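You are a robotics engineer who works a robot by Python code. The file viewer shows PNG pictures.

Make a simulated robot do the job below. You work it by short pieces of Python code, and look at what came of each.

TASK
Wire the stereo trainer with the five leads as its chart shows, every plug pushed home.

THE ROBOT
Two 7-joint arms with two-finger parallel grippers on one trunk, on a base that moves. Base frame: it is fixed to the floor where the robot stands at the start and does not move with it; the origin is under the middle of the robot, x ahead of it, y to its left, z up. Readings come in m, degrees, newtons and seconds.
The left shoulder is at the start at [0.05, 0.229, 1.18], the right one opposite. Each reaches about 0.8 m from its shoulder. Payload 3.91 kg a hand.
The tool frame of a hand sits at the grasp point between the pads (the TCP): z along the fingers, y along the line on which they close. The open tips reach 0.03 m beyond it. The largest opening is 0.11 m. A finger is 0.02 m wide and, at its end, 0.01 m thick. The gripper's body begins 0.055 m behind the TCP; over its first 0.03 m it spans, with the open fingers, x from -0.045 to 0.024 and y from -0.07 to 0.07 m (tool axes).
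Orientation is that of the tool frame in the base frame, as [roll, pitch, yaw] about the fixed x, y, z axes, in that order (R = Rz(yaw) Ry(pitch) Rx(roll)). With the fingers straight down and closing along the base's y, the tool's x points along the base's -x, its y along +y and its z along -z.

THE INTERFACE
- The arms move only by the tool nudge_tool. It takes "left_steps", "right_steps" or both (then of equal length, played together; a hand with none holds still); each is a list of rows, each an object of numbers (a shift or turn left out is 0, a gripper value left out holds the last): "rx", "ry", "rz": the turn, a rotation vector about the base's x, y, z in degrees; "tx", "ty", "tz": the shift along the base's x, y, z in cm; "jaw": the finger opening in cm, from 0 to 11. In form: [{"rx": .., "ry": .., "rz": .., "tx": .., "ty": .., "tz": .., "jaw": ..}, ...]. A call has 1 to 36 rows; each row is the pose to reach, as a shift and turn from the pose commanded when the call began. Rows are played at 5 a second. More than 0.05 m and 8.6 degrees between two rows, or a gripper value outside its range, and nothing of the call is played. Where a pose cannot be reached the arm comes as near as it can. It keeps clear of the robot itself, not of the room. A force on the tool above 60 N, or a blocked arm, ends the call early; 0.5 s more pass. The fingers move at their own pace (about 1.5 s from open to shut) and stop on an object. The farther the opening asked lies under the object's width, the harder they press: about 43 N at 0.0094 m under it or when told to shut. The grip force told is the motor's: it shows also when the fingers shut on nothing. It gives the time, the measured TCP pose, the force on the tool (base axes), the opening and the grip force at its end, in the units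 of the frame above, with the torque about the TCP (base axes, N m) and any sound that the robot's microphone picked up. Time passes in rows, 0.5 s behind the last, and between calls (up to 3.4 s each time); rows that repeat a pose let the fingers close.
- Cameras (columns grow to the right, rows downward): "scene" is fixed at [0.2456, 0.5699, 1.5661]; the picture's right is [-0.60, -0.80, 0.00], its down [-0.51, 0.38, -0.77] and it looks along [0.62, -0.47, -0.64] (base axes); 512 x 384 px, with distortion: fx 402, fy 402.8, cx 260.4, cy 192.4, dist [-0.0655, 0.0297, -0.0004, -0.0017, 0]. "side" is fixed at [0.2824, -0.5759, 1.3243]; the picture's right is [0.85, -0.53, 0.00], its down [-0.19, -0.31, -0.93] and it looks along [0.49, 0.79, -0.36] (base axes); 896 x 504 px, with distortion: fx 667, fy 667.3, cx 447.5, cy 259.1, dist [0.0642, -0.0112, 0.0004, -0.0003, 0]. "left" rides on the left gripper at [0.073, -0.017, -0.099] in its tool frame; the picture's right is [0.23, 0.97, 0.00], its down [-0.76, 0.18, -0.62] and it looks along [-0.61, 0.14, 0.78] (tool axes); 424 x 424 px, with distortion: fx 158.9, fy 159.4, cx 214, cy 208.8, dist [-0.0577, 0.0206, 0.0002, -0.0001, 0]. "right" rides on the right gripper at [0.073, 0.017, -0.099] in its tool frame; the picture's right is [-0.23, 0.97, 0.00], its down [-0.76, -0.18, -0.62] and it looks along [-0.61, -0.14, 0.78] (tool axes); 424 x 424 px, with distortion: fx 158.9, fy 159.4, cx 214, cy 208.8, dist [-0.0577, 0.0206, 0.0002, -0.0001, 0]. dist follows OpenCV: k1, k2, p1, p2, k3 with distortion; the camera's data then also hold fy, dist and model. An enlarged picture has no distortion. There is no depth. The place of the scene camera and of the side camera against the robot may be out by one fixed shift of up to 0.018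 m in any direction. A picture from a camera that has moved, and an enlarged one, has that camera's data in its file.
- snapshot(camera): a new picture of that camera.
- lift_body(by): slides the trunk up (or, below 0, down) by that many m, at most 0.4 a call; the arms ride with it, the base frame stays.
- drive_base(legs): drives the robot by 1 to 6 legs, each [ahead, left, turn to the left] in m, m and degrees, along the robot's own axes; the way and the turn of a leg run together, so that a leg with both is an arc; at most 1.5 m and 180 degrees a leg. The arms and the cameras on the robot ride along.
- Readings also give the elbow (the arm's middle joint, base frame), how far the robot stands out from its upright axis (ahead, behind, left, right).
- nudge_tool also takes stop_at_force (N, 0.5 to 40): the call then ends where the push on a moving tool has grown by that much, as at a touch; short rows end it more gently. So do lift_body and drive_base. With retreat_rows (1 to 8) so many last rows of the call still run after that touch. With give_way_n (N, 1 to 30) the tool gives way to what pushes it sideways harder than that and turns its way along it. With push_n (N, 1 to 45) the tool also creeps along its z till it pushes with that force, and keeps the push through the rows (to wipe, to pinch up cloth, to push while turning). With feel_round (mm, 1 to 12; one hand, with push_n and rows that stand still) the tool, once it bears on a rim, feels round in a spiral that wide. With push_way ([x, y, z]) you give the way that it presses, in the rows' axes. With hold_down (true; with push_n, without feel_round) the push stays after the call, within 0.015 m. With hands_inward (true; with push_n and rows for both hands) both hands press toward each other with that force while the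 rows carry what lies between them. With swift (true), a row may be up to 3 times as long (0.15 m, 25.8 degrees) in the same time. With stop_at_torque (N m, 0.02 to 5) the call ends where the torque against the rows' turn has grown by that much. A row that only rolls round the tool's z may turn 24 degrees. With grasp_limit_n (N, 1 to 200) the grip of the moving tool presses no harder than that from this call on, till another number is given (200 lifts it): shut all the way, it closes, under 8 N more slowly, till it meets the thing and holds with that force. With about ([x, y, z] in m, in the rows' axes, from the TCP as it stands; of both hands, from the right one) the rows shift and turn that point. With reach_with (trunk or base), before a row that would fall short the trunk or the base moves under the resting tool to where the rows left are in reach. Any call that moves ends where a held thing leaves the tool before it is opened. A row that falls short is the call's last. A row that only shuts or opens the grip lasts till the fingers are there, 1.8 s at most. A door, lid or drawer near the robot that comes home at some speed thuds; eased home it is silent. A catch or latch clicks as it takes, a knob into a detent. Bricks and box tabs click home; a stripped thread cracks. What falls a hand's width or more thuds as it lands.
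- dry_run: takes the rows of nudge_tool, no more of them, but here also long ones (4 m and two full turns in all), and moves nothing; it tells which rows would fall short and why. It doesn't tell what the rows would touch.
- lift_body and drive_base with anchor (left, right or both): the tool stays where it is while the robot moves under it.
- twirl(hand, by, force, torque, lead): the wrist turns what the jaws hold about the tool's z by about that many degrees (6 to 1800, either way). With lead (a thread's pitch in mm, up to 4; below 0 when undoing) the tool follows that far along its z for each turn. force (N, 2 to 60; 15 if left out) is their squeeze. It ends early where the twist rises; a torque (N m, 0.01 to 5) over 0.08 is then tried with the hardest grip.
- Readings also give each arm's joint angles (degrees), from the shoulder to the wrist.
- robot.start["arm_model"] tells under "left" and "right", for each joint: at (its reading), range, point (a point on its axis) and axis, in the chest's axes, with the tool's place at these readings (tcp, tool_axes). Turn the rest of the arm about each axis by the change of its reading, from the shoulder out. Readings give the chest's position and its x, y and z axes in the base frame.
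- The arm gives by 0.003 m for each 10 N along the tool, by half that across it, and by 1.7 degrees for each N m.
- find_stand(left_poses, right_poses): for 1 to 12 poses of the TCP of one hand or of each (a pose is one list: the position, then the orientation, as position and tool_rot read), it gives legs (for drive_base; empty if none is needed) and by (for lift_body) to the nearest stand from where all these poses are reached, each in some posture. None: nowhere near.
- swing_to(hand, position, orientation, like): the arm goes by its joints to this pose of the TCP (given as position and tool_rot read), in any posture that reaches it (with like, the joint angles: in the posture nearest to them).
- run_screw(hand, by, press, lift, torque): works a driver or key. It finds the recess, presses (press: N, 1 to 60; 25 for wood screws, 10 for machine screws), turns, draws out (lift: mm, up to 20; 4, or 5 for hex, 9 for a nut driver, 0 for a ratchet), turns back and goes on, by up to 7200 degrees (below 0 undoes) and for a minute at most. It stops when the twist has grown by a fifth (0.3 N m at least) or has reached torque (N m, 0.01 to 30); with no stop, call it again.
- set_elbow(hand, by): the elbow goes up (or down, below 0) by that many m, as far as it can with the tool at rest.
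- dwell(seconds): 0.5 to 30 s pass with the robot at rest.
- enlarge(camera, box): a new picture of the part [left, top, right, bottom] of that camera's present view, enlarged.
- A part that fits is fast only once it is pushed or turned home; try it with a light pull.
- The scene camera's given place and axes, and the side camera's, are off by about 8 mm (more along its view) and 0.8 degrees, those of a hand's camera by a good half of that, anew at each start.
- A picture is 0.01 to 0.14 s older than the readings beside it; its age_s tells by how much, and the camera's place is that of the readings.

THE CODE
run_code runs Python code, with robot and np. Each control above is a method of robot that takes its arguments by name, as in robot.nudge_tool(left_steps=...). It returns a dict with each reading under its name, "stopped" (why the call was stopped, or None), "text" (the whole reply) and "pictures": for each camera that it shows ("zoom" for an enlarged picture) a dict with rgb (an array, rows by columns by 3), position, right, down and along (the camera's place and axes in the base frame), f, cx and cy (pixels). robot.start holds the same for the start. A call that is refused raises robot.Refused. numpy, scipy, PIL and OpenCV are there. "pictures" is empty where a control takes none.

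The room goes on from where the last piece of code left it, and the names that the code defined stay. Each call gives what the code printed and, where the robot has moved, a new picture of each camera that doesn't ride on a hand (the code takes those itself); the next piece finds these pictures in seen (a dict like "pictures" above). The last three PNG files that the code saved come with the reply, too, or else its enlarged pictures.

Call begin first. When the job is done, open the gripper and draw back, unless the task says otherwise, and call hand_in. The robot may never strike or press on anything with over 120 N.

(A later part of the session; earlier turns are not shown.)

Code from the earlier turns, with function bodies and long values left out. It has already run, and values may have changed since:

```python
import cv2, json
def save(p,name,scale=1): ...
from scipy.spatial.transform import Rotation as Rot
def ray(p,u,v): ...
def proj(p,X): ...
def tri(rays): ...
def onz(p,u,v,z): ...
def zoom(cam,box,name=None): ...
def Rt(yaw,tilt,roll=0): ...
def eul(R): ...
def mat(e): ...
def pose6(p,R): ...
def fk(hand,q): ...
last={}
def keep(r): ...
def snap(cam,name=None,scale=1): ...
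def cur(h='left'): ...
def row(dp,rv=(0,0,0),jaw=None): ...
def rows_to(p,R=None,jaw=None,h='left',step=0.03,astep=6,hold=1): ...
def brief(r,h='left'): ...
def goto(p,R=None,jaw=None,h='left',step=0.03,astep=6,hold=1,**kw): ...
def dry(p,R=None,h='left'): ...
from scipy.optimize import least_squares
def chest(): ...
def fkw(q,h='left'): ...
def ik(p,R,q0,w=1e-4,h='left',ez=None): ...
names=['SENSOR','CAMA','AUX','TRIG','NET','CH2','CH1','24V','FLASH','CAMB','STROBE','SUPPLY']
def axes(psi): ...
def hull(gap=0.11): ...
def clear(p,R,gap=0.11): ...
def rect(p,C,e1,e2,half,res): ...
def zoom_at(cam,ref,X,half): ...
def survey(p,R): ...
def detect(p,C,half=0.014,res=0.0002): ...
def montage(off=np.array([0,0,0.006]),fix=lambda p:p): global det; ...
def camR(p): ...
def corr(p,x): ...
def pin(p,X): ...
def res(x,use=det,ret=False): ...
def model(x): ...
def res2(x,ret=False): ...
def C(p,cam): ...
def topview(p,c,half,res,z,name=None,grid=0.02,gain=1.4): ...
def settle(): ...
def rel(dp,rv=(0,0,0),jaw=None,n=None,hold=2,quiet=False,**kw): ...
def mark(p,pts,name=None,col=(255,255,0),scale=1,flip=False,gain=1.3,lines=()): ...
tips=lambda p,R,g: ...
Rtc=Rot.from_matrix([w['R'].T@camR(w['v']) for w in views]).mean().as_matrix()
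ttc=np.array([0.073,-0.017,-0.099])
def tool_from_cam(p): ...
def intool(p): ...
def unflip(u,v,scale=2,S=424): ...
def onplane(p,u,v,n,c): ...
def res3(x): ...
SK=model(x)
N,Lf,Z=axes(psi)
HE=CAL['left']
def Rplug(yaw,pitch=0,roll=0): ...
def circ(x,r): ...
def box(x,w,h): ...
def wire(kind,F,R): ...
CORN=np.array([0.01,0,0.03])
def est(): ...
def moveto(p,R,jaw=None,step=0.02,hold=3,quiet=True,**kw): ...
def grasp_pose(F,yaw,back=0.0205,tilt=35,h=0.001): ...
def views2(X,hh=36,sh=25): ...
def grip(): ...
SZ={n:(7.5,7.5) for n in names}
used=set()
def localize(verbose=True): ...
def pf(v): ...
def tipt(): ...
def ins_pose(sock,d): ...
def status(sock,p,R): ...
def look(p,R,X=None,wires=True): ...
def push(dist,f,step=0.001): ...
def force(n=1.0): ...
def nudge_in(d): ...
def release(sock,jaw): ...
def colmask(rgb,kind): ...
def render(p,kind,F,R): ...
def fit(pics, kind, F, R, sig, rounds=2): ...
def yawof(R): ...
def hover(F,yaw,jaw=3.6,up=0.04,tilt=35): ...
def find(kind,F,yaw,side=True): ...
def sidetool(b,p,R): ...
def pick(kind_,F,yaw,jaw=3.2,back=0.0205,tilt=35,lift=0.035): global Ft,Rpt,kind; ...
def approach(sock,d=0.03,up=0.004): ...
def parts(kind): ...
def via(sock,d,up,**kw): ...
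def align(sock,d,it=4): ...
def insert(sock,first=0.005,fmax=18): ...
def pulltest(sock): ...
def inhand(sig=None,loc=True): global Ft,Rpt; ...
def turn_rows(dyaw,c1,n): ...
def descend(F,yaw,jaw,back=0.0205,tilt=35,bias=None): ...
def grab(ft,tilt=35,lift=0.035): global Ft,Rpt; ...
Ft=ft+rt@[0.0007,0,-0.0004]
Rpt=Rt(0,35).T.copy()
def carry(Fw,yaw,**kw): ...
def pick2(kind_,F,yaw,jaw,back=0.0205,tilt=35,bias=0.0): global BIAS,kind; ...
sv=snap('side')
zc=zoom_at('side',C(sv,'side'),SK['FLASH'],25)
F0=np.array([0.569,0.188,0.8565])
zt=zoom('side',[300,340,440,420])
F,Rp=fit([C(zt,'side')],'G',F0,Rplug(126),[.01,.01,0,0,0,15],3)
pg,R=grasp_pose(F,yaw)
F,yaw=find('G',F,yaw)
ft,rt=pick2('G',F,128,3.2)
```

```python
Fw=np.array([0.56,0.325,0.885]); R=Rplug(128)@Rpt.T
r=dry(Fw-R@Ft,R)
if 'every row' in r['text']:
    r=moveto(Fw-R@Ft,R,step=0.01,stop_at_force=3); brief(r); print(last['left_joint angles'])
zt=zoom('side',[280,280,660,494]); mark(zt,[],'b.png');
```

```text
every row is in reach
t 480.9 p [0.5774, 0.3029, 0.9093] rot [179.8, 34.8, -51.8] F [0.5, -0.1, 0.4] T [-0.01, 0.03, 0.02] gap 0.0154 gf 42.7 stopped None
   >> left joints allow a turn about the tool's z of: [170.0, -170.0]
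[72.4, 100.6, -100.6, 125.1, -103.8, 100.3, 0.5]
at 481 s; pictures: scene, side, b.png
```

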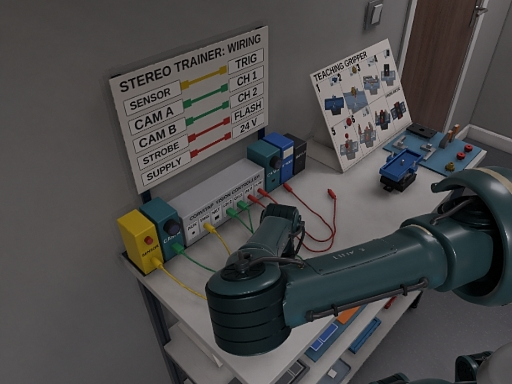

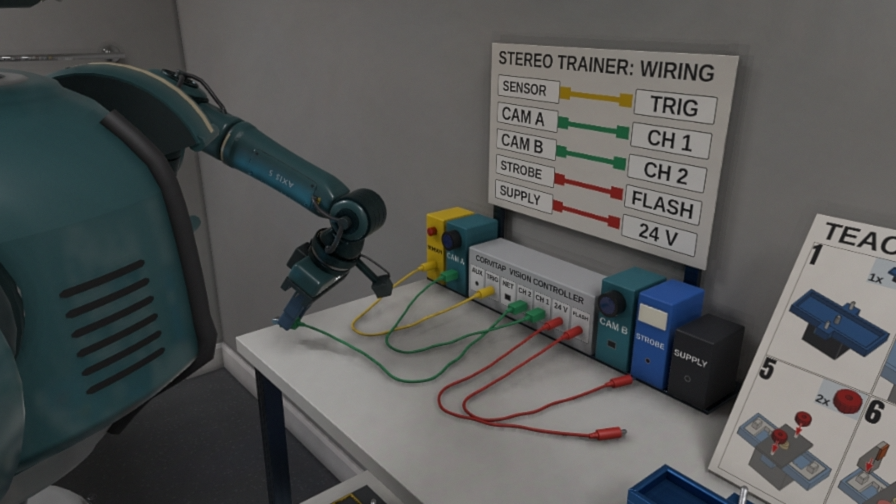

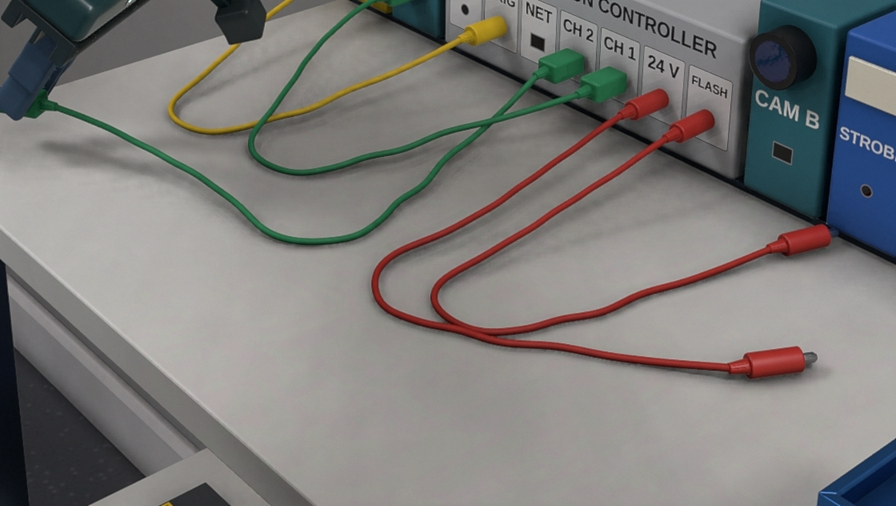

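```python
Fw=np.array([0.57,0.30,0.866]); R=Rplug(135)@Rpt.T
r=moveto(Fw-R@Ft,R,step=0.008,stop_at_force=3)
r=keep(robot.nudge_tool(left_steps=[row([0,0,-0.001*(i+1)]) for i in range(14)],stop_at_force=2.5)); brief(r)
p,R,_=est(); F=p+R@Ft; print(F)
rel([0,0,0.0005],jaw=3.4,n=1,hold=3,quiet=True)
rel([0,0,0.05],n=6,quiet=True)
F[2]=0.8565
F,yaw=find('G',F,135)
```

```text
t 486.2 p [0.5908, 0.2794, 0.8812] rot [179.7, 35.4, -45.3] F [0.4, -0.3, 1.2] T [-0.03, -0.02, 0.0] gap 0.0154 gf 42.8 stopped stopped in row 11 (left hand): the force on the tool changed by as much as was asked; the commanded pose now lies on the row's line, as far along as the tool got
   >> left joints allow a turn about the tool's z of: [180.0, -160.0]
   >> stopped in row 11 (left hand): the force on the tool changed by as much as was asked; the commanded pose now lies on the row's line, as far along as the tool got
[0.5702 0.2996 0.8567]
fit cost 179.7 shift [-0.42 -0.05  0.  ] turn [ 0.    0.   -0.67]
F [0.5706 0.2995 0.8565] yaw 134.3284014664535
at 490 s; pictures: scene, side, a.png, b.png
```

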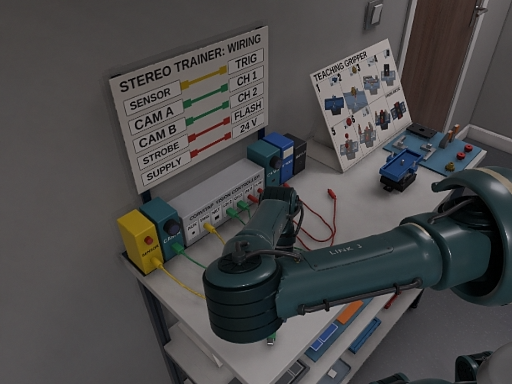

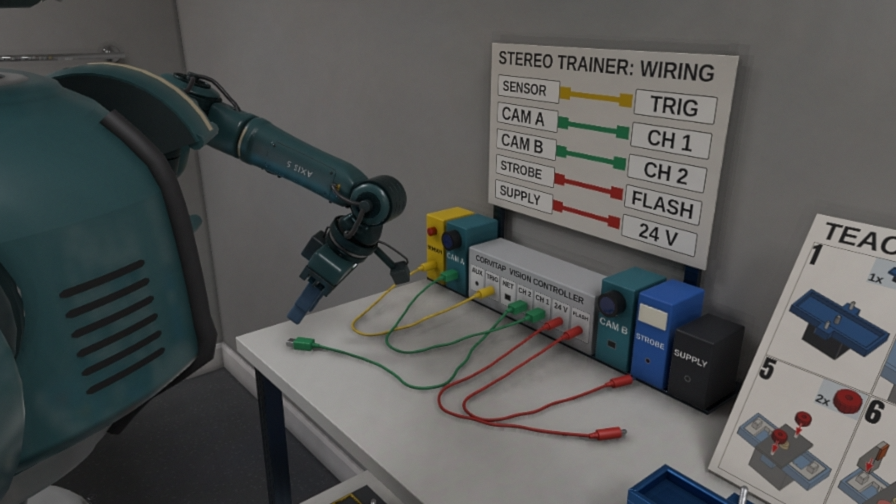

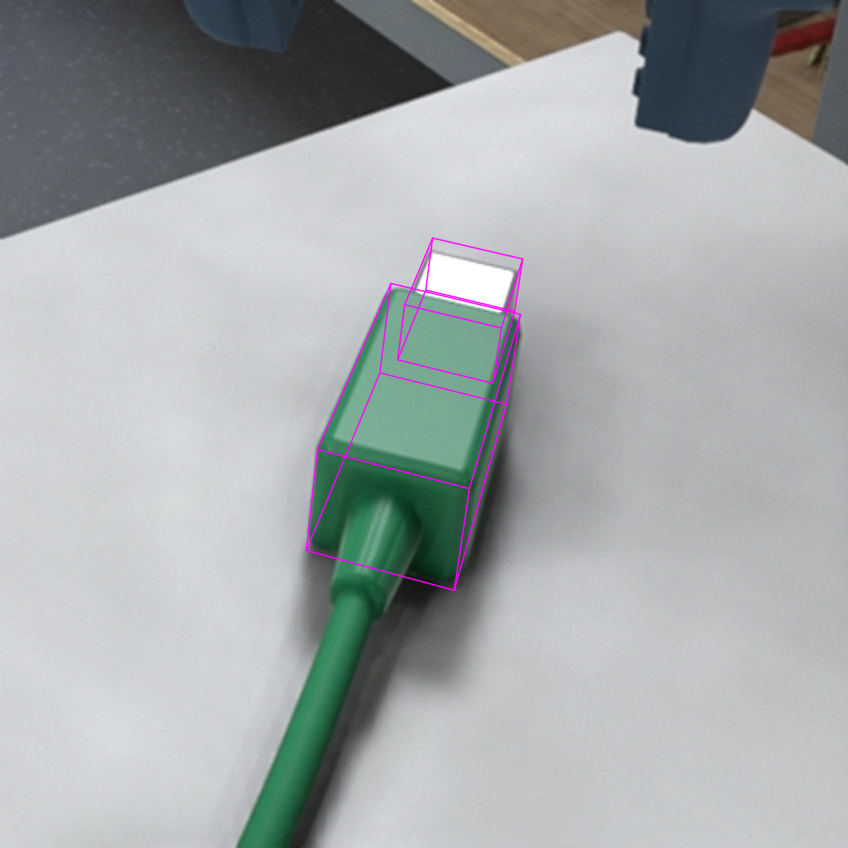

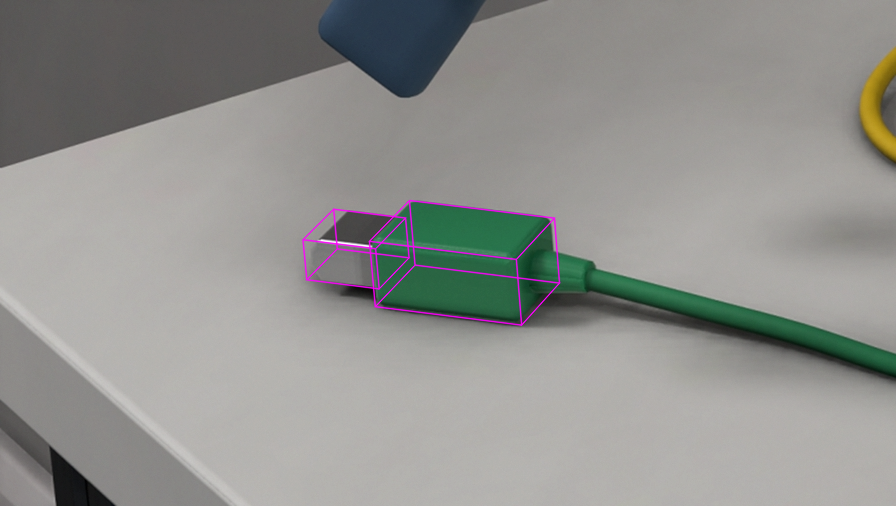

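```python
moveto([0.66,0.22,1.06],Rt(135,10),jaw=4); print(last['left_joint angles'])
for yw in (135,145,150):
    pg,R=grasp_pose(F,yw)
    for ez in (None,1.15,1.25):
        q,e,el=ik(pg,R,np.array([72,100,-100,125,76,-100,-165.]),ez=ez); print(yw,ez,np.round(q),round(e,4),np.round(el,2))
```

```text
[87.4, 97.7, -75.2, 122.6, -82.4, 109.6, 6.0]
135 None [ -26.  105.  -16.  119.   89.  -81. -170.] 0.0 [0.54 0.38 1.25]
135 1.15 [ 117.   95. -146.  119.   78. -101. -172.] 0.0001 [0.49 0.41 1.16]
135 1.25 [ -27.  106.  -16.  119.   90.  -80. -170.] 0.0 [0.54 0.37 1.25]
145 None [ -17.  101.  -22.  115.   93.  -84. -167.] 0.0 [0.53 0.39 1.23]
145 1.15 [ 120.   97. -147.  115.   82. -101. -168.] 0.0001 [0.49 0.41 1.16]
145 1.25 [ -24.  106.  -18.  115.   96.  -79. -168.] 0.0 [0.54 0.38 1.25]
150 None [ -13.  100.  -26.  113.   95.  -84. -166.] 0.0 [0.52 0.39 1.23]
150 1.15 [ 120.   97. -146.  113.   84. -101. -166.] 0.0001 [0.48 0.41 1.16]
150 1.25 [ -22.  105.  -20.  113.   99.  -79. -166.] 0.0 [0.54 0.38 1.25]
at 493 s; pictures: scene, side
```

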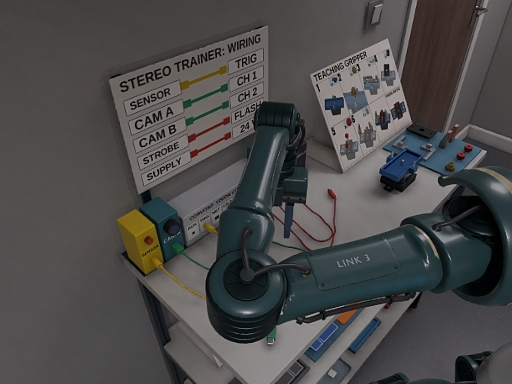

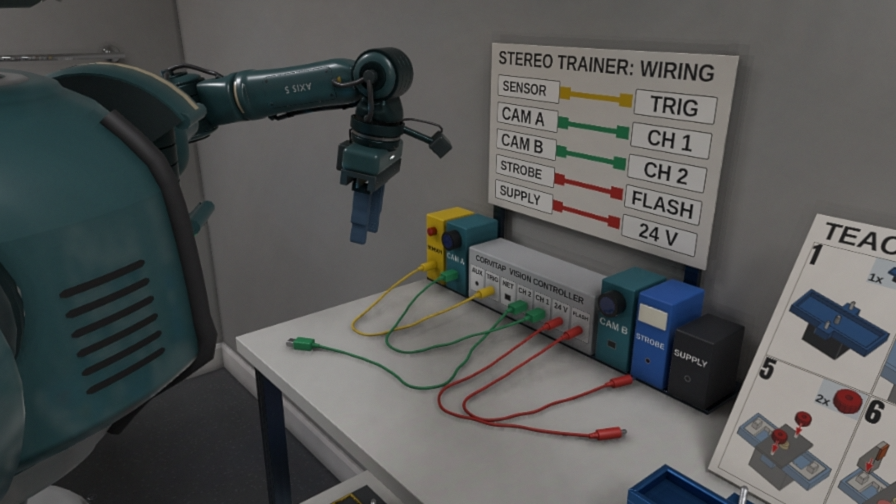

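```python
p=np.array([0.66,0.20,1.05]);R=Rt(170,8)
q,e,el=ik(p,R,np.array([60,100,-55,120,100,-95,-140.]),ez=1.22);print(np.round(q),e,el)
try:
    r=keep(robot.swing_to(hand='left',position=[float(a) for a in p],orientation=eul(R),like=[float(a) for a in q])); brief(r); print(r['left_joint angles'],r['left_elbow'])
except robot.Refused as e: print('refused',e)
pg,R=grasp_pose(F,147)
r=dry(pg+[0,0,0.02],R)
```

```text
[  53.  100.  -46.  122.  104.  -99. -139.] 1.0283530954297215e-05 [0.4785 0.4123 1.2207]
t 498.4 p [0.6599, 0.2011, 1.0505] rot [179.9, 8.1, -9.9] F [0.4, 1.2, 0.6] T [-0.02, 0.01, 0.03] gap 0.0395 gf 0.1 stopped None
[55.7, 99.1, -49.0, 122.1, 103.5, -99.3, -139.3] [0.4785, 0.4139, 1.2211]
every row is in reach
at 498 s; pictures: scene, side
```

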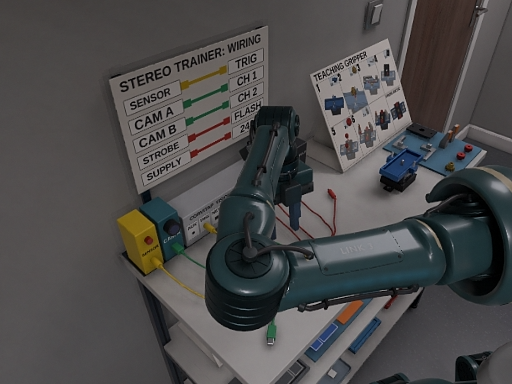

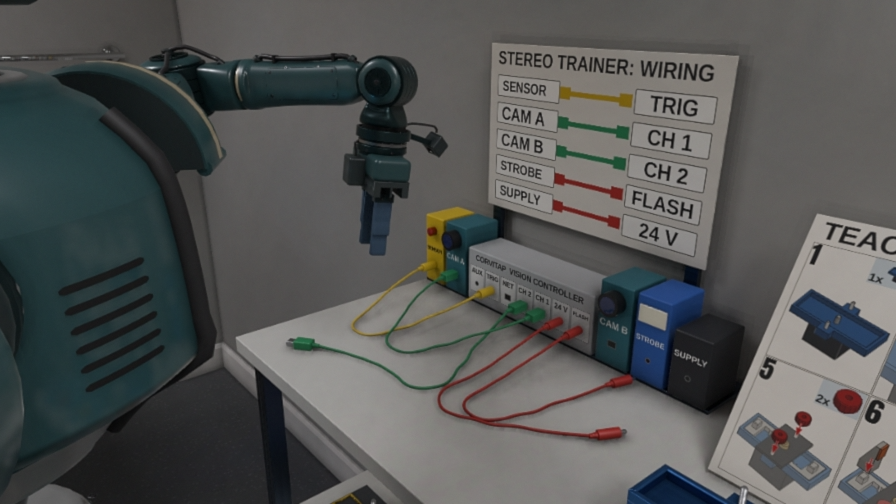

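```python
yh=145
Fv=F-Rplug(yaw)@[0.016,0,0]+Rplug(yh)@[0.016,0,0]
hover(Fv,yh,jaw=3.6,up=0.05); print(last['left_joint angles'])
pg,R=grasp_pose(Fv,yh,back=0.021)
moveto(pg+[0,0,0.016],R,step=0.01)
p,R,_=est(); print('err',(p-pg)*1000,eul(R),last['left_joint angles'])
d=pg-p; d[2]=0
if np.linalg.norm(d)<0.005:
    if np.linalg.norm(d)>0.001: rel(d*0.7,n=1,quiet=True)
    r=keep(robot.nudge_tool(left_steps=[row([0,0,-0.0012*(i+1)]) for i in range(19)],stop_at_force=2.5)); brief(r)
    rel([0,0,0.0005],n=1,quiet=True)
p,R,_=est(); print('corner',p+R@CORN,pg+R@CORN,last['left_joint angles'])
a,b=views2(F)
mark(C(a,'left'),[],'a.png',scale=2,flip=True); mark(C(b,'side'),[],'b.png');
```

```text
[37.3, 98.2, -63.2, 118.8, 91.2, -98.7, -167.6]
err [-1.0384 -2.0495 16.4082] [-179.70087917819305, 34.76069917451626, -34.81892487080145] [34.7, 95.2, -65.5, 117.0, 87.9, -94.6, -166.1]
t 508.3 p [0.5912, 0.2793, 0.8797] rot [-179.7, 34.8, -34.9] F [-0.4, -1.1, 0.3] T [-0.02, 0.02, -0.01] gap 0.0357 gf 0.0 stopped stopped in row 16 (left hand): the force on the tool changed by as much as was asked; the commanded pose now lies on the row's line, as far along as the tool got
   >> left joints allow a turn about the tool's z of: [0.0, -330.0]
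   >> stopped in row 16 (left hand): the force on the tool changed by as much as was asked; the commanded pose now lies on the row's line, as far along as the tool got
corner [0.5845 0.2847 0.8516] [0.5861 0.2852 0.851 ] [33.4, 93.6, -66.4, 115.4, 86.5, -92.9, -166.1]
at 510 s; pictures: scene, side, a.png, b.png
```

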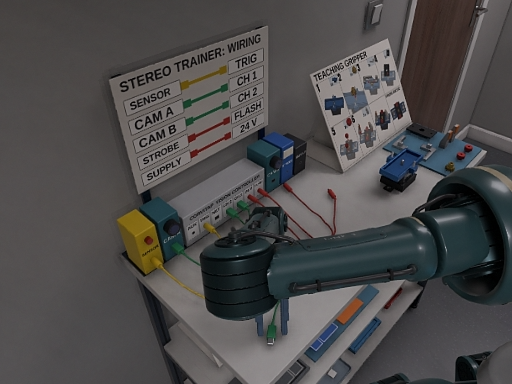

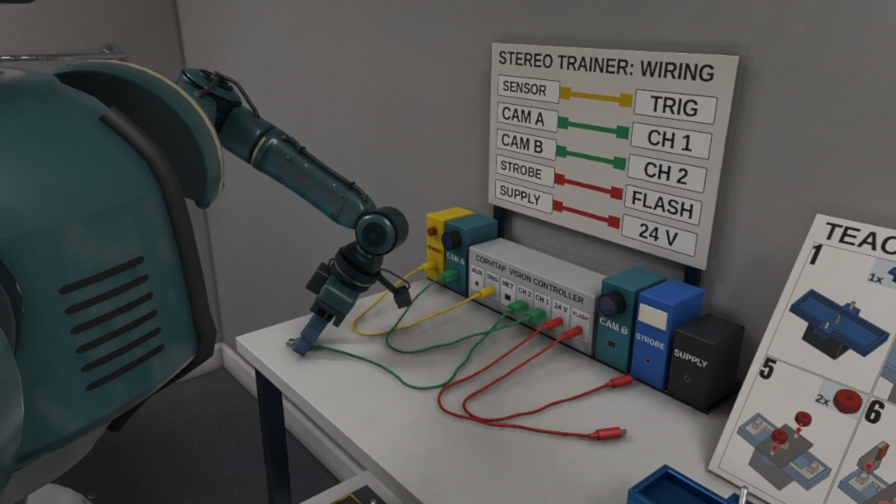

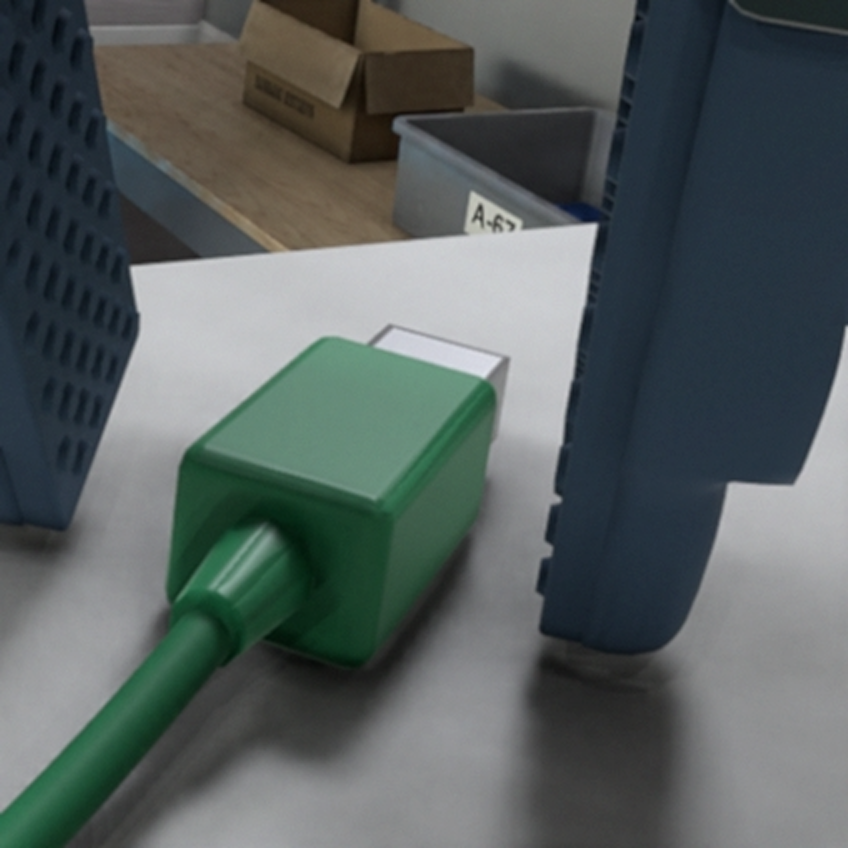

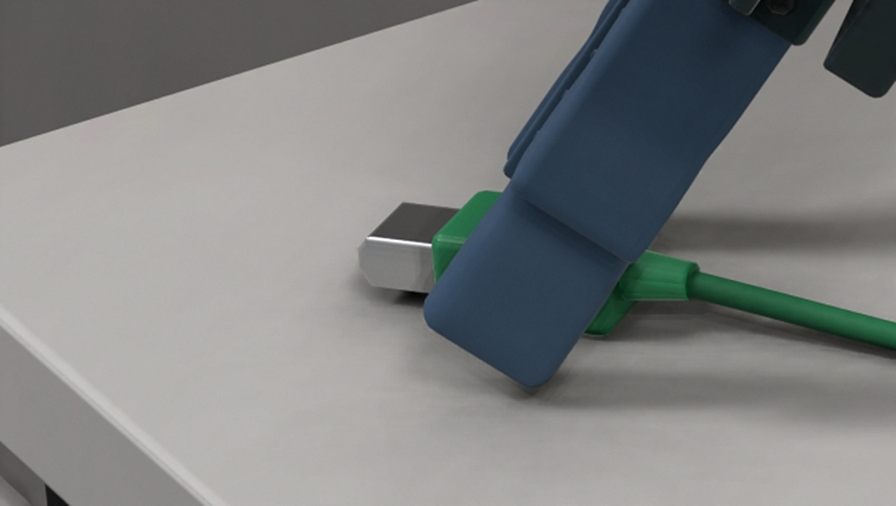

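```python
rel(Rplug(yh)@[-0.001,0.001,0],n=1,quiet=True)
p,R,_=est()
grab(R.T@(Fv-p),lift=0.025)
inhand([.0015,.0002,.001,0,0,0],loc=False)
def stage(p,R):
    r=dry(np.array(p),R)
    if 'every row' not in r['text']: return False
    r=moveto(p,R,step=0.012,stop_at_force=3); print(cur()[0],last['left_joint angles'],last['left_elbow'])
    return r['stopped'] is None
ok=stage([0.60,0.20,0.98],Rt(195,15))
```

```text
t 512.3 p [0.5936, 0.2784, 0.8798] rot [-179.7, 34.8, -34.9] F [1.5, -0.1, 0.2] T [0.01, 0.0, 0.02] gap 0.0158 gf 43.7 stopped None
   >> left joints allow a turn about the tool's z of: [0.0, -330.0]
fit cost 271.9 shift [ 0.92  0.12 -0.91] turn [0. 0. 0.]
Ft [-0.0117  0.0001  0.0392] tilt 35.0 finger front behind face mm 6.6
every row is in reach
[0.6    0.2004 0.9771] [43.6, 109.0, -58.5, 129.4, 106.3, -78.1, -119.4] [0.4511, 0.4176, 1.2614]
at 520 s; pictures: scene, side, a.png, b.png
```

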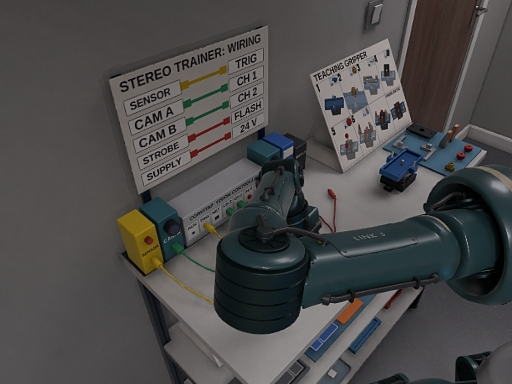

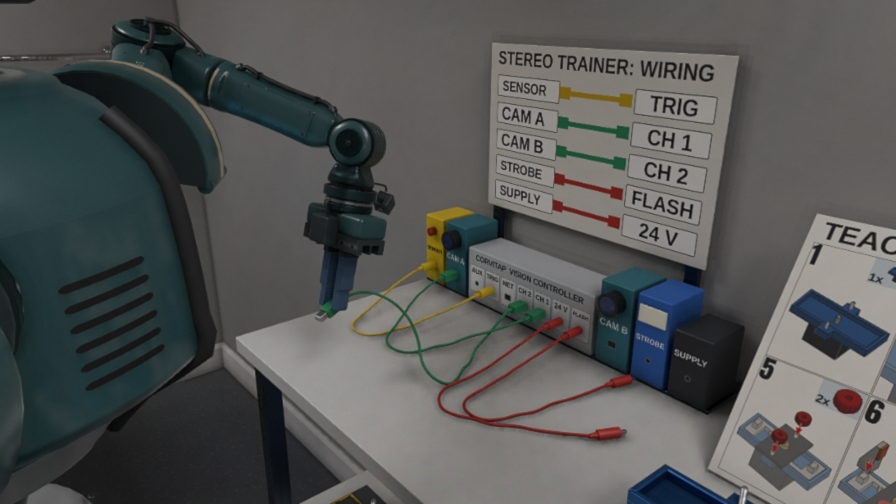

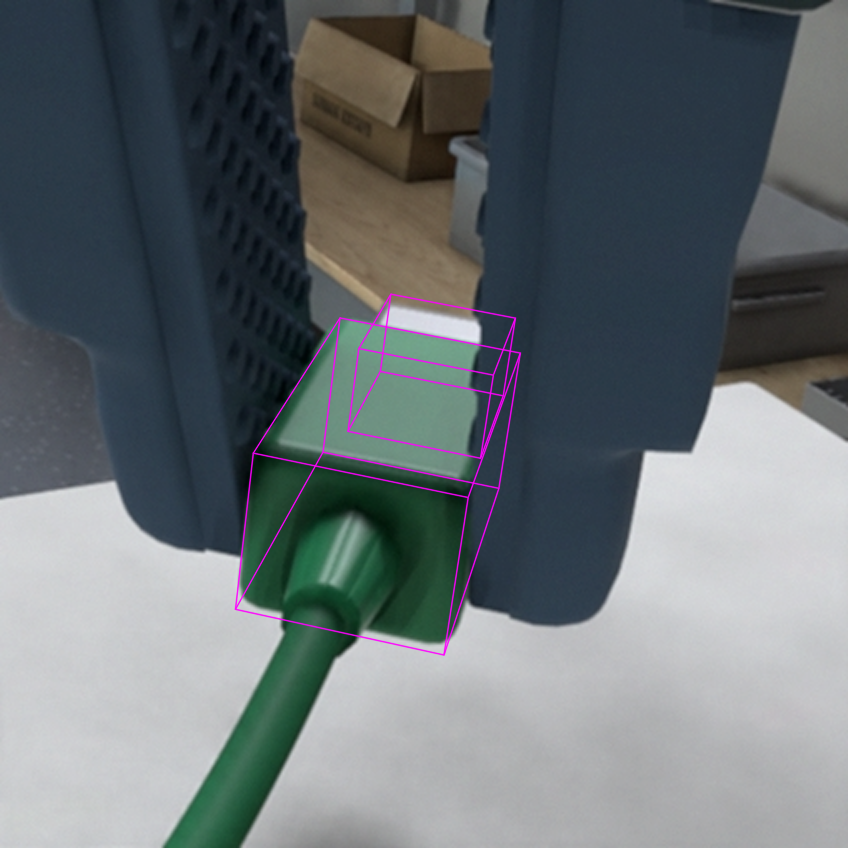

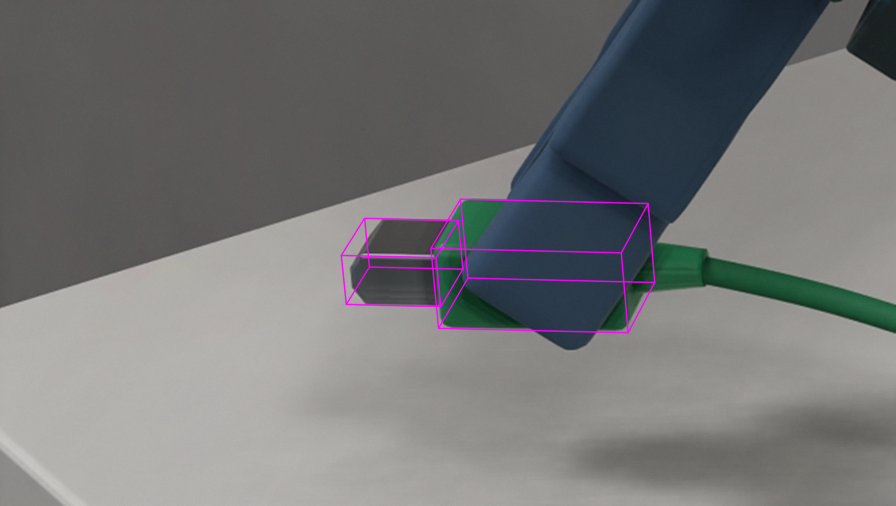

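```python
ok=stage([0.62,0.14,1.10],Rt(235,20))
if ok: ok=stage([0.68,-0.02,1.10],Rt(290,30))
```

```text
every row is in reach
[0.621  0.1405 1.1001] [51.6, 104.0, -38.5, 126.4, 124.1, -89.8, -71.9] [0.4613, 0.4168, 1.2419]
every row is in reach
[ 0.6786 -0.02    1.0989] [56.5, 69.4, -35.9, 130.2, 90.0, -84.4, 11.1] [0.5897, 0.3369, 1.1387]
at 535 s; pictures: scene, side
```

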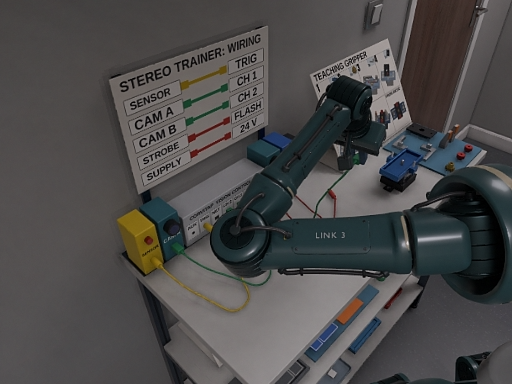

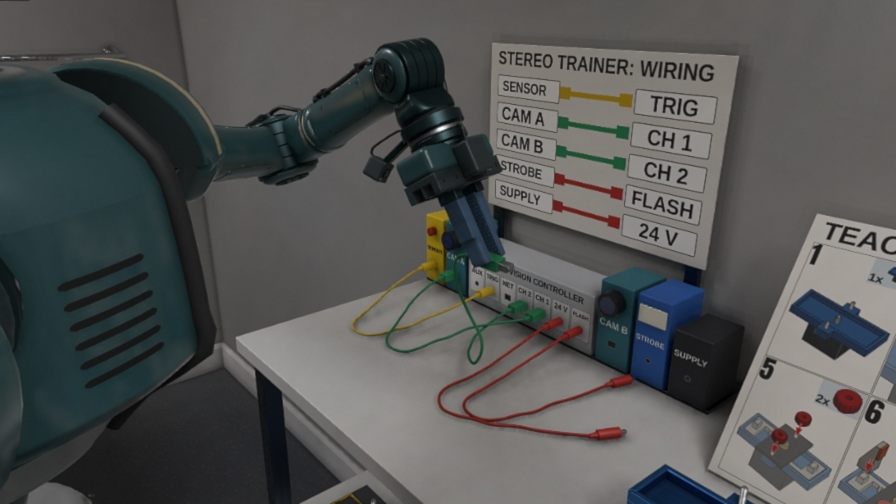

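```python
ok=stage([0.76,-0.03,1.01],Rt(335,35))
if ok: ok=stage([0.825,0.0,0.945],Rt(345,35))
if ok: inhand([.001,.0002,.001,0,0,0])
```

```text
every row is in reach
[ 0.7603 -0.03    1.0093] [48.2, 59.0, -46.6, 125.3, 48.1, -85.7, 53.3] [0.6035, 0.3008, 1.0816]
every row is in reach
[ 0.8236 -0.      0.944 ] [42.4, 58.0, -48.2, 112.0, 39.9, -76.7, 55.2] [0.5906, 0.2993, 1.0689]
loc ['NET'] shift mm [ 0.44 -0.04  0.8 ] res 0.02
fit cost 66.4 shift [-0.6   0.04  0.5 ] turn [0. 0. 0.]
Ft [-0.0114  0.0002  0.0384] tilt 35.0 finger front behind face mm 6.0
at 547 s; pictures: scene, side, a.png, b.png
```

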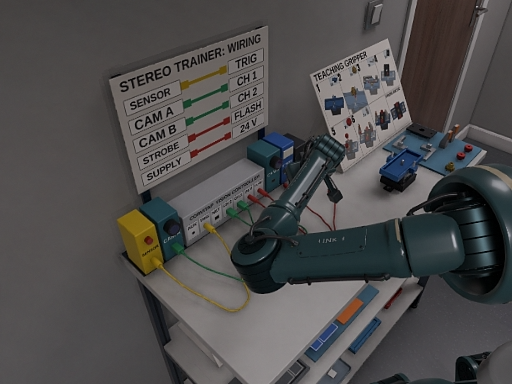

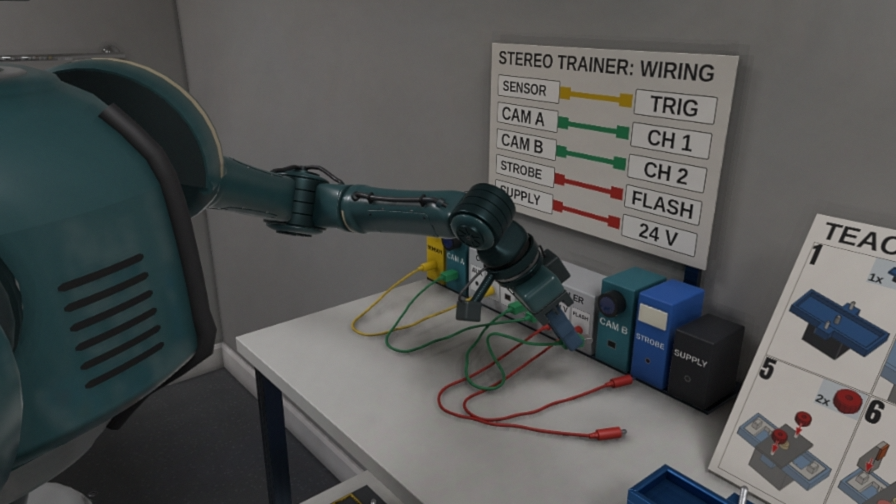

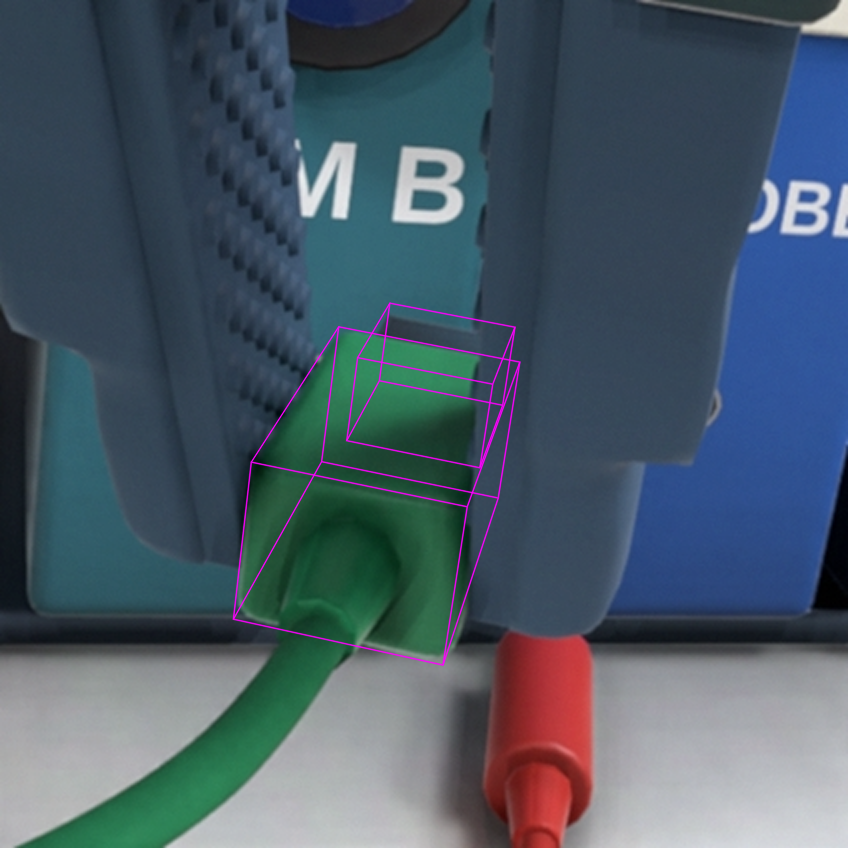

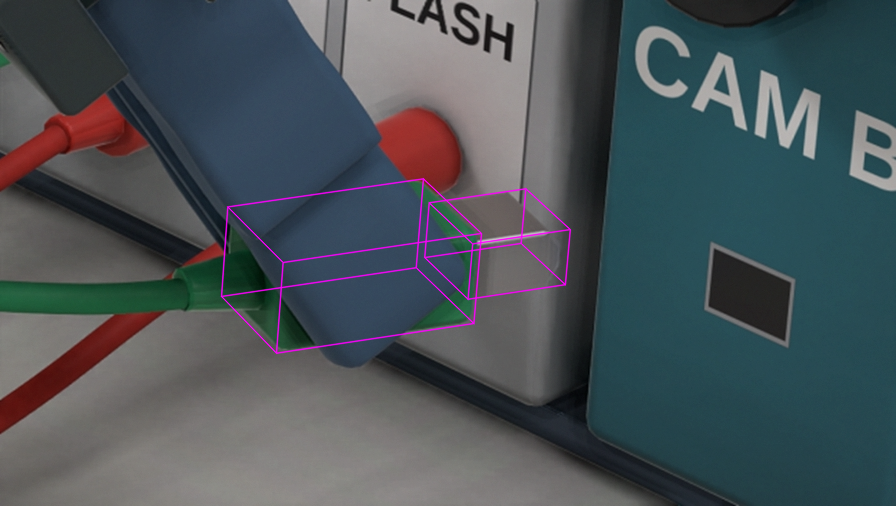

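```python
_detect=detect
def detect(p,C_,half=0.014,res=0.0002):
    if np.linalg.norm(C_-SK['SUPPLY'])>0.012: return _detect(p,C_,half,res)
    im,X=rect(p,C_,-Lf,-Z,(half,half),res); g=im.astype(np.float32).mean(2)
    yy,xx=np.mgrid[-25:26,-25:26]; rr=np.hypot(xx,yy)*res
    T=np.exp(-((rr-0.0036)/0.0004)**2).astype(np.float32)
    m=cv2.matchTemplate(g,T,cv2.TM_CCOEFF_NORMED); _,mx,_,(cx,cy)=cv2.minMaxLoc(m)
    if mx<0.7 or not(0<cx<m.shape[1]-1 and 0<cy<m.shape[0]-1): return im,None,None
    sub=lambda a,b,c:0.5*(a-c)/(a-2*b+c)
    c=np.array([cx+25+sub(*m[cy,cx-1:cx+2]),cy+25+sub(*m[cy-1:cy+2,cx])])
    Xc=C_-Lf*(c[0]-(g.shape[1]-1)/2)*res-Z*(c[1]-(g.shape[0]-1)/2)*res
    return im,proj(p,Xc)[0],np.array(SZ['SUPPLY'])/1000
def localize(verbose=True):
    p,R,hv=est(); ref=C(hv,'left'); obs=[]
    cand=sorted([n for n in names if n not in used],key=lambda n:np.linalg.norm(SK[n]-p))[:7]
    for n in cand:
        u,w=proj(ref,SK[n])[0]
        if not(12<u<412 and 12<w<225+(u-200)*0.12): continue
        z=zoom_at('left',ref,SK[n],35)
        im,uv,sz=detect(C(z,'left'),SK[n],half=0.011)
        if uv is None or np.abs(sz*1000-SZ[n]).max()>0.75: continue
        obs.append((n,z,uv))
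    def campose(z,x):
        R2=Rot.from_rotvec(x[3:]).as_matrix()@R; q=dict(z); q['position']=p+x[:3]+R2@ttc; q['right'],q['down'],q['along']=(R2@Rtc).T; return corr(q,HE)
    def f(x):
        o=[]
        for n,z,uv in obs:
            a,d=pin(campose(z,x),SK[n]); o+=list((a-(uv-[z['cx'],z['cy']])/z['f'])*d/0.00012)
        return np.r_[o,x[:3]/0.0006,x[3:]/0.001]
    s=least_squares(f,np.zeros(6),x_scale=1e-3,loss='soft_l1',f_scale=3)
    if verbose: print('loc',[o[0] for o in obs],'shift mm',np.round(s.x[:3]*1000,2),'res',np.round(np.abs(s.fun[:-6]).max()*0.12,2) if obs else None)
    return p+s.x[:3],Rot.from_rotvec(s.x[3:]).as_matrix()@R
via('CAMB',0.03,0.012)
via('CAMB',0.012,0.002)
p,R=align('CAMB',0.004,it=1)
a,b=look(p,R)
```

```text
loc ['STROBE', 'SUPPLY', 'NET'] shift mm [ 0.14 -0.31 -0.14] res 0.09
tip-socket (in,left,up) mm [-11.15  -0.99   2.23] yaw,pitch(down),roll [ 0.2  -0.14 -0.01]
loc ['STROBE', 'SUPPLY', 'NET'] shift mm [0.73 0.16 0.21] res 0.13
tip-socket (in,left,up) mm [-4.92 -0.54  0.67] yaw,pitch(down),roll [-0.27 -0.14  0.01]
at 554 s; pictures: scene, side, a.png, b.png
```

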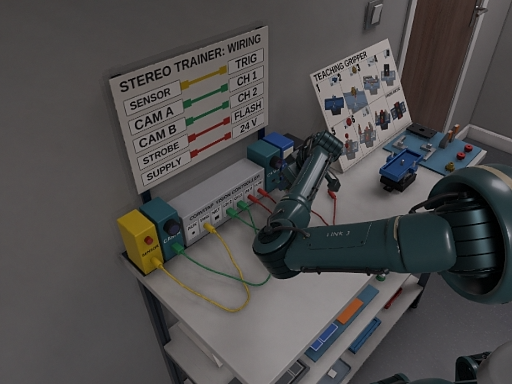

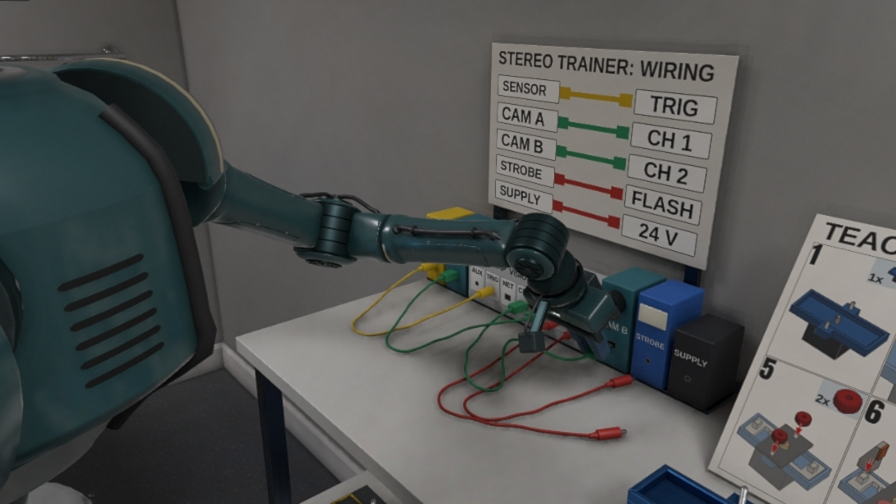

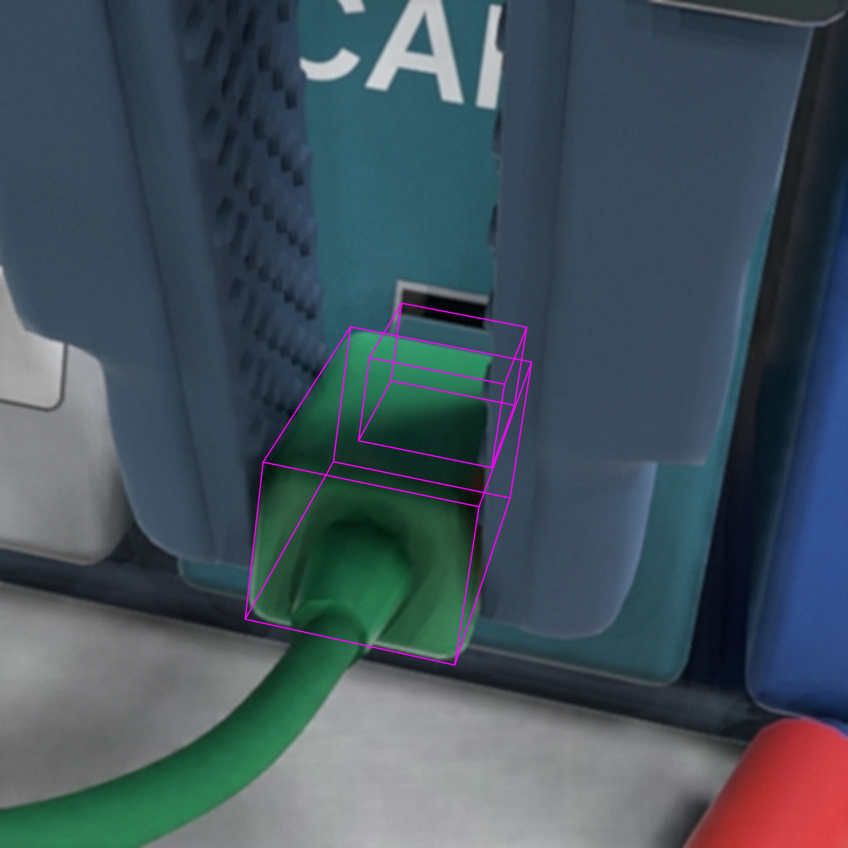

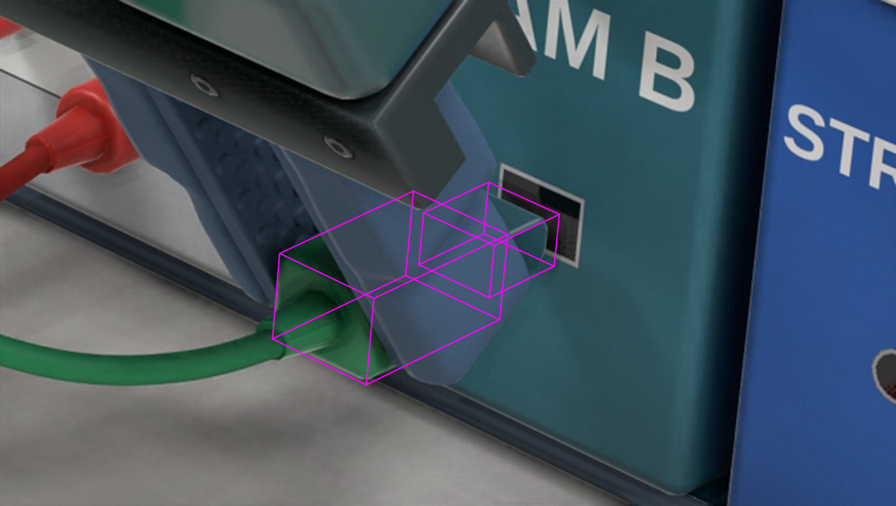

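```python
p,R=insert('CAMB')
a,b=look(p,R)
```

```text
entry None [] F [-3.2184  0.8319 -1.1   ]
tip-socket (in,left,up) mm [ 4.73 -0.14 -0.24] yaw,pitch(down),roll [-0.19  0.41  0.18]
push 0.01327 18 | None | F [-12.6553   2.6933  -0.7   ] [-12.1268   3.6318  -1.4   ] T [0.02, 0.31, 0.13] ['heard: snap'] []
tip-socket (in,left,up) mm [14.36 -0.17 -0.29] yaw,pitch(down),roll [-0.2   0.94  0.28]
at 562 s; pictures: scene, side, a.png, b.png
```

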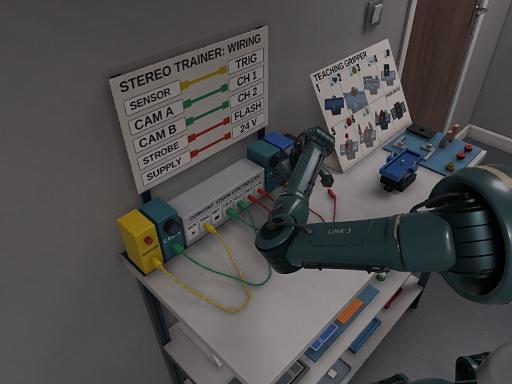

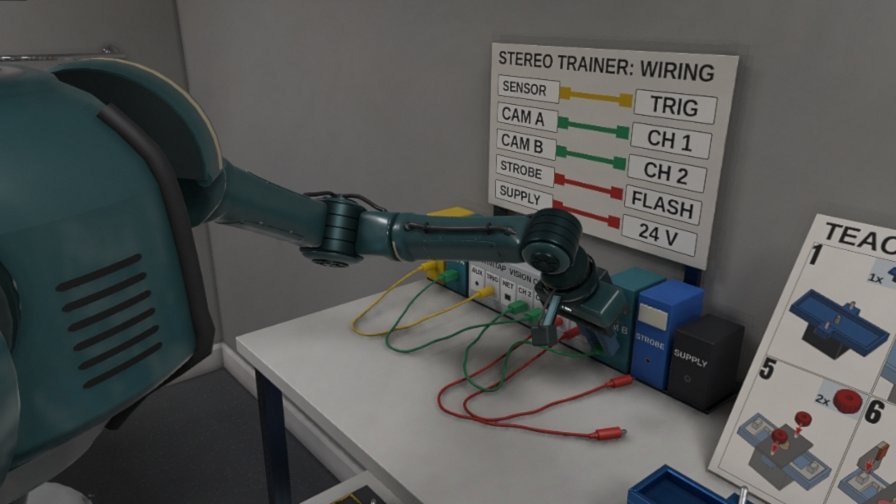

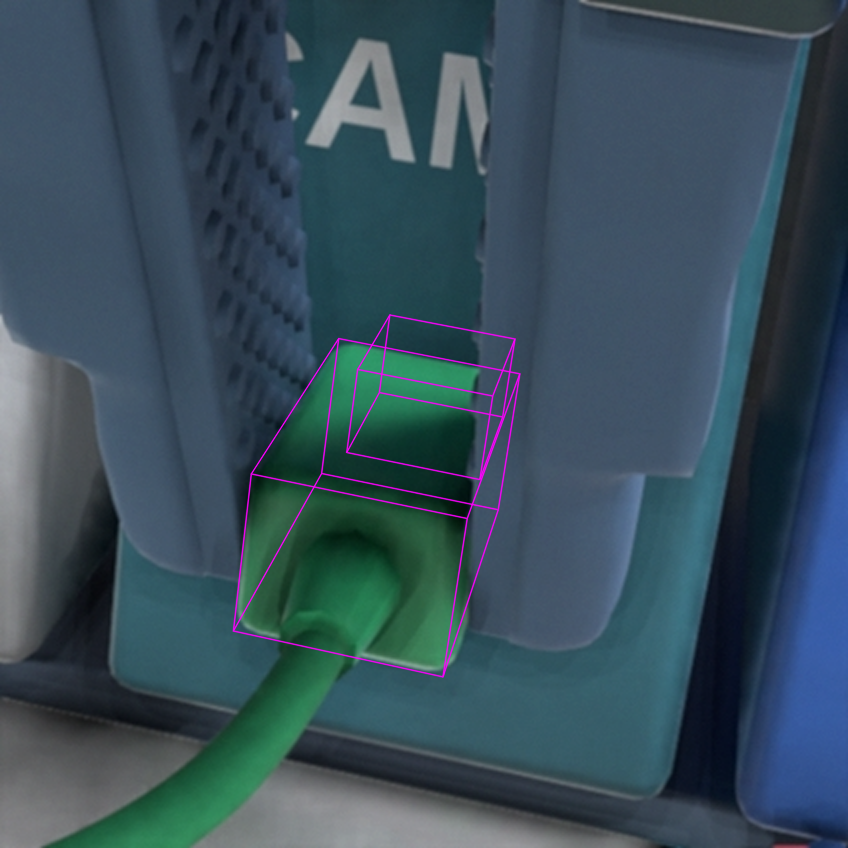

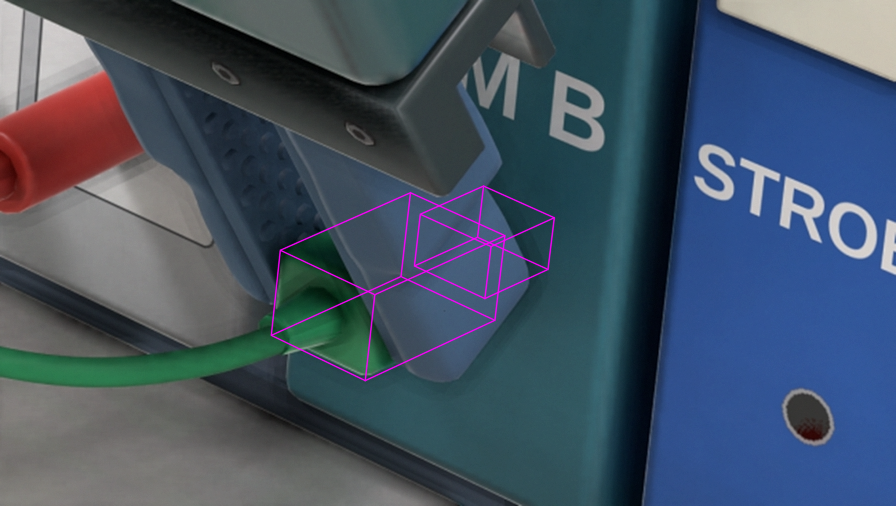

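```python
f=pulltest('CAMB')
release('CAMB',2.5)
sv=snap('side'); zc=zoom_at('side',C(sv,'side'),SK['CAMB']-[0.02,0,0.01],38); mark(zc,[],'c.png')
F0=onz(C(sv,'side'),631,380,0.8563); print(F0)
hover(F0-N*0.025,0,jaw=2.4,up=0.07); hover(F0-N*0.02,0,jaw=2.4,up=0.05)
F,yaw=find('R',F0,-5)
print('face to panel mm',pf(F-SK['CAMB']),last['left_joint angles'],last['left_elbow'])
```

```text
moved -4.0 F [-1.7  1.4 -0.8] []
moved -1.3 F [-0.1  0.9  0.3] []
moved -0.8 F [ 1.5 -1.7  0.2] []
tip-socket (in,left,up) mm [14.39 -0.24 -0.24] yaw,pitch(down),roll [-0.46 -0.02 -0.09]
moved 1.4 F [ 0.2 -1.1  0.4] []
t 572.9 p [0.8908, -0.0001, 0.9137] rot [179.9, 34.9, -172.8] F [-0.3, -0.8, -0.3] T [-0.03, -0.03, 0.01] gap 0.0248 gf 0.1 stopped None
   >> left joints allow a turn about the tool's z of: [260.0, -170.0]
t 575.6 p [0.8451, -0.0074, 0.972] rot [179.9, 34.9, -172.8] F [0.3, 0.0, -0.1] T [0.01, 0.02, -0.01] gap 0.0248 gf 0.0 stopped None
   >> left joints allow a turn about the tool's z of: [260.0, -170.0]
[ 0.9198 -0.0392  0.8563]
fit cost 51.4 shift [-0.68  2.89  0.05] turn [ 0.    0.   -2.54]
F [ 0.9193 -0.0369  0.8564] yaw -7.5418135012694645
face to panel mm [ -8.13 -39.24 -33.94] [48.8, 42.2, -50.7, 95.5, 29.7, -84.6, 63.7] [0.6242, 0.2216, 1.0421]
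at 580 s; pictures: scene, side, c.png, a.png, b.png
```

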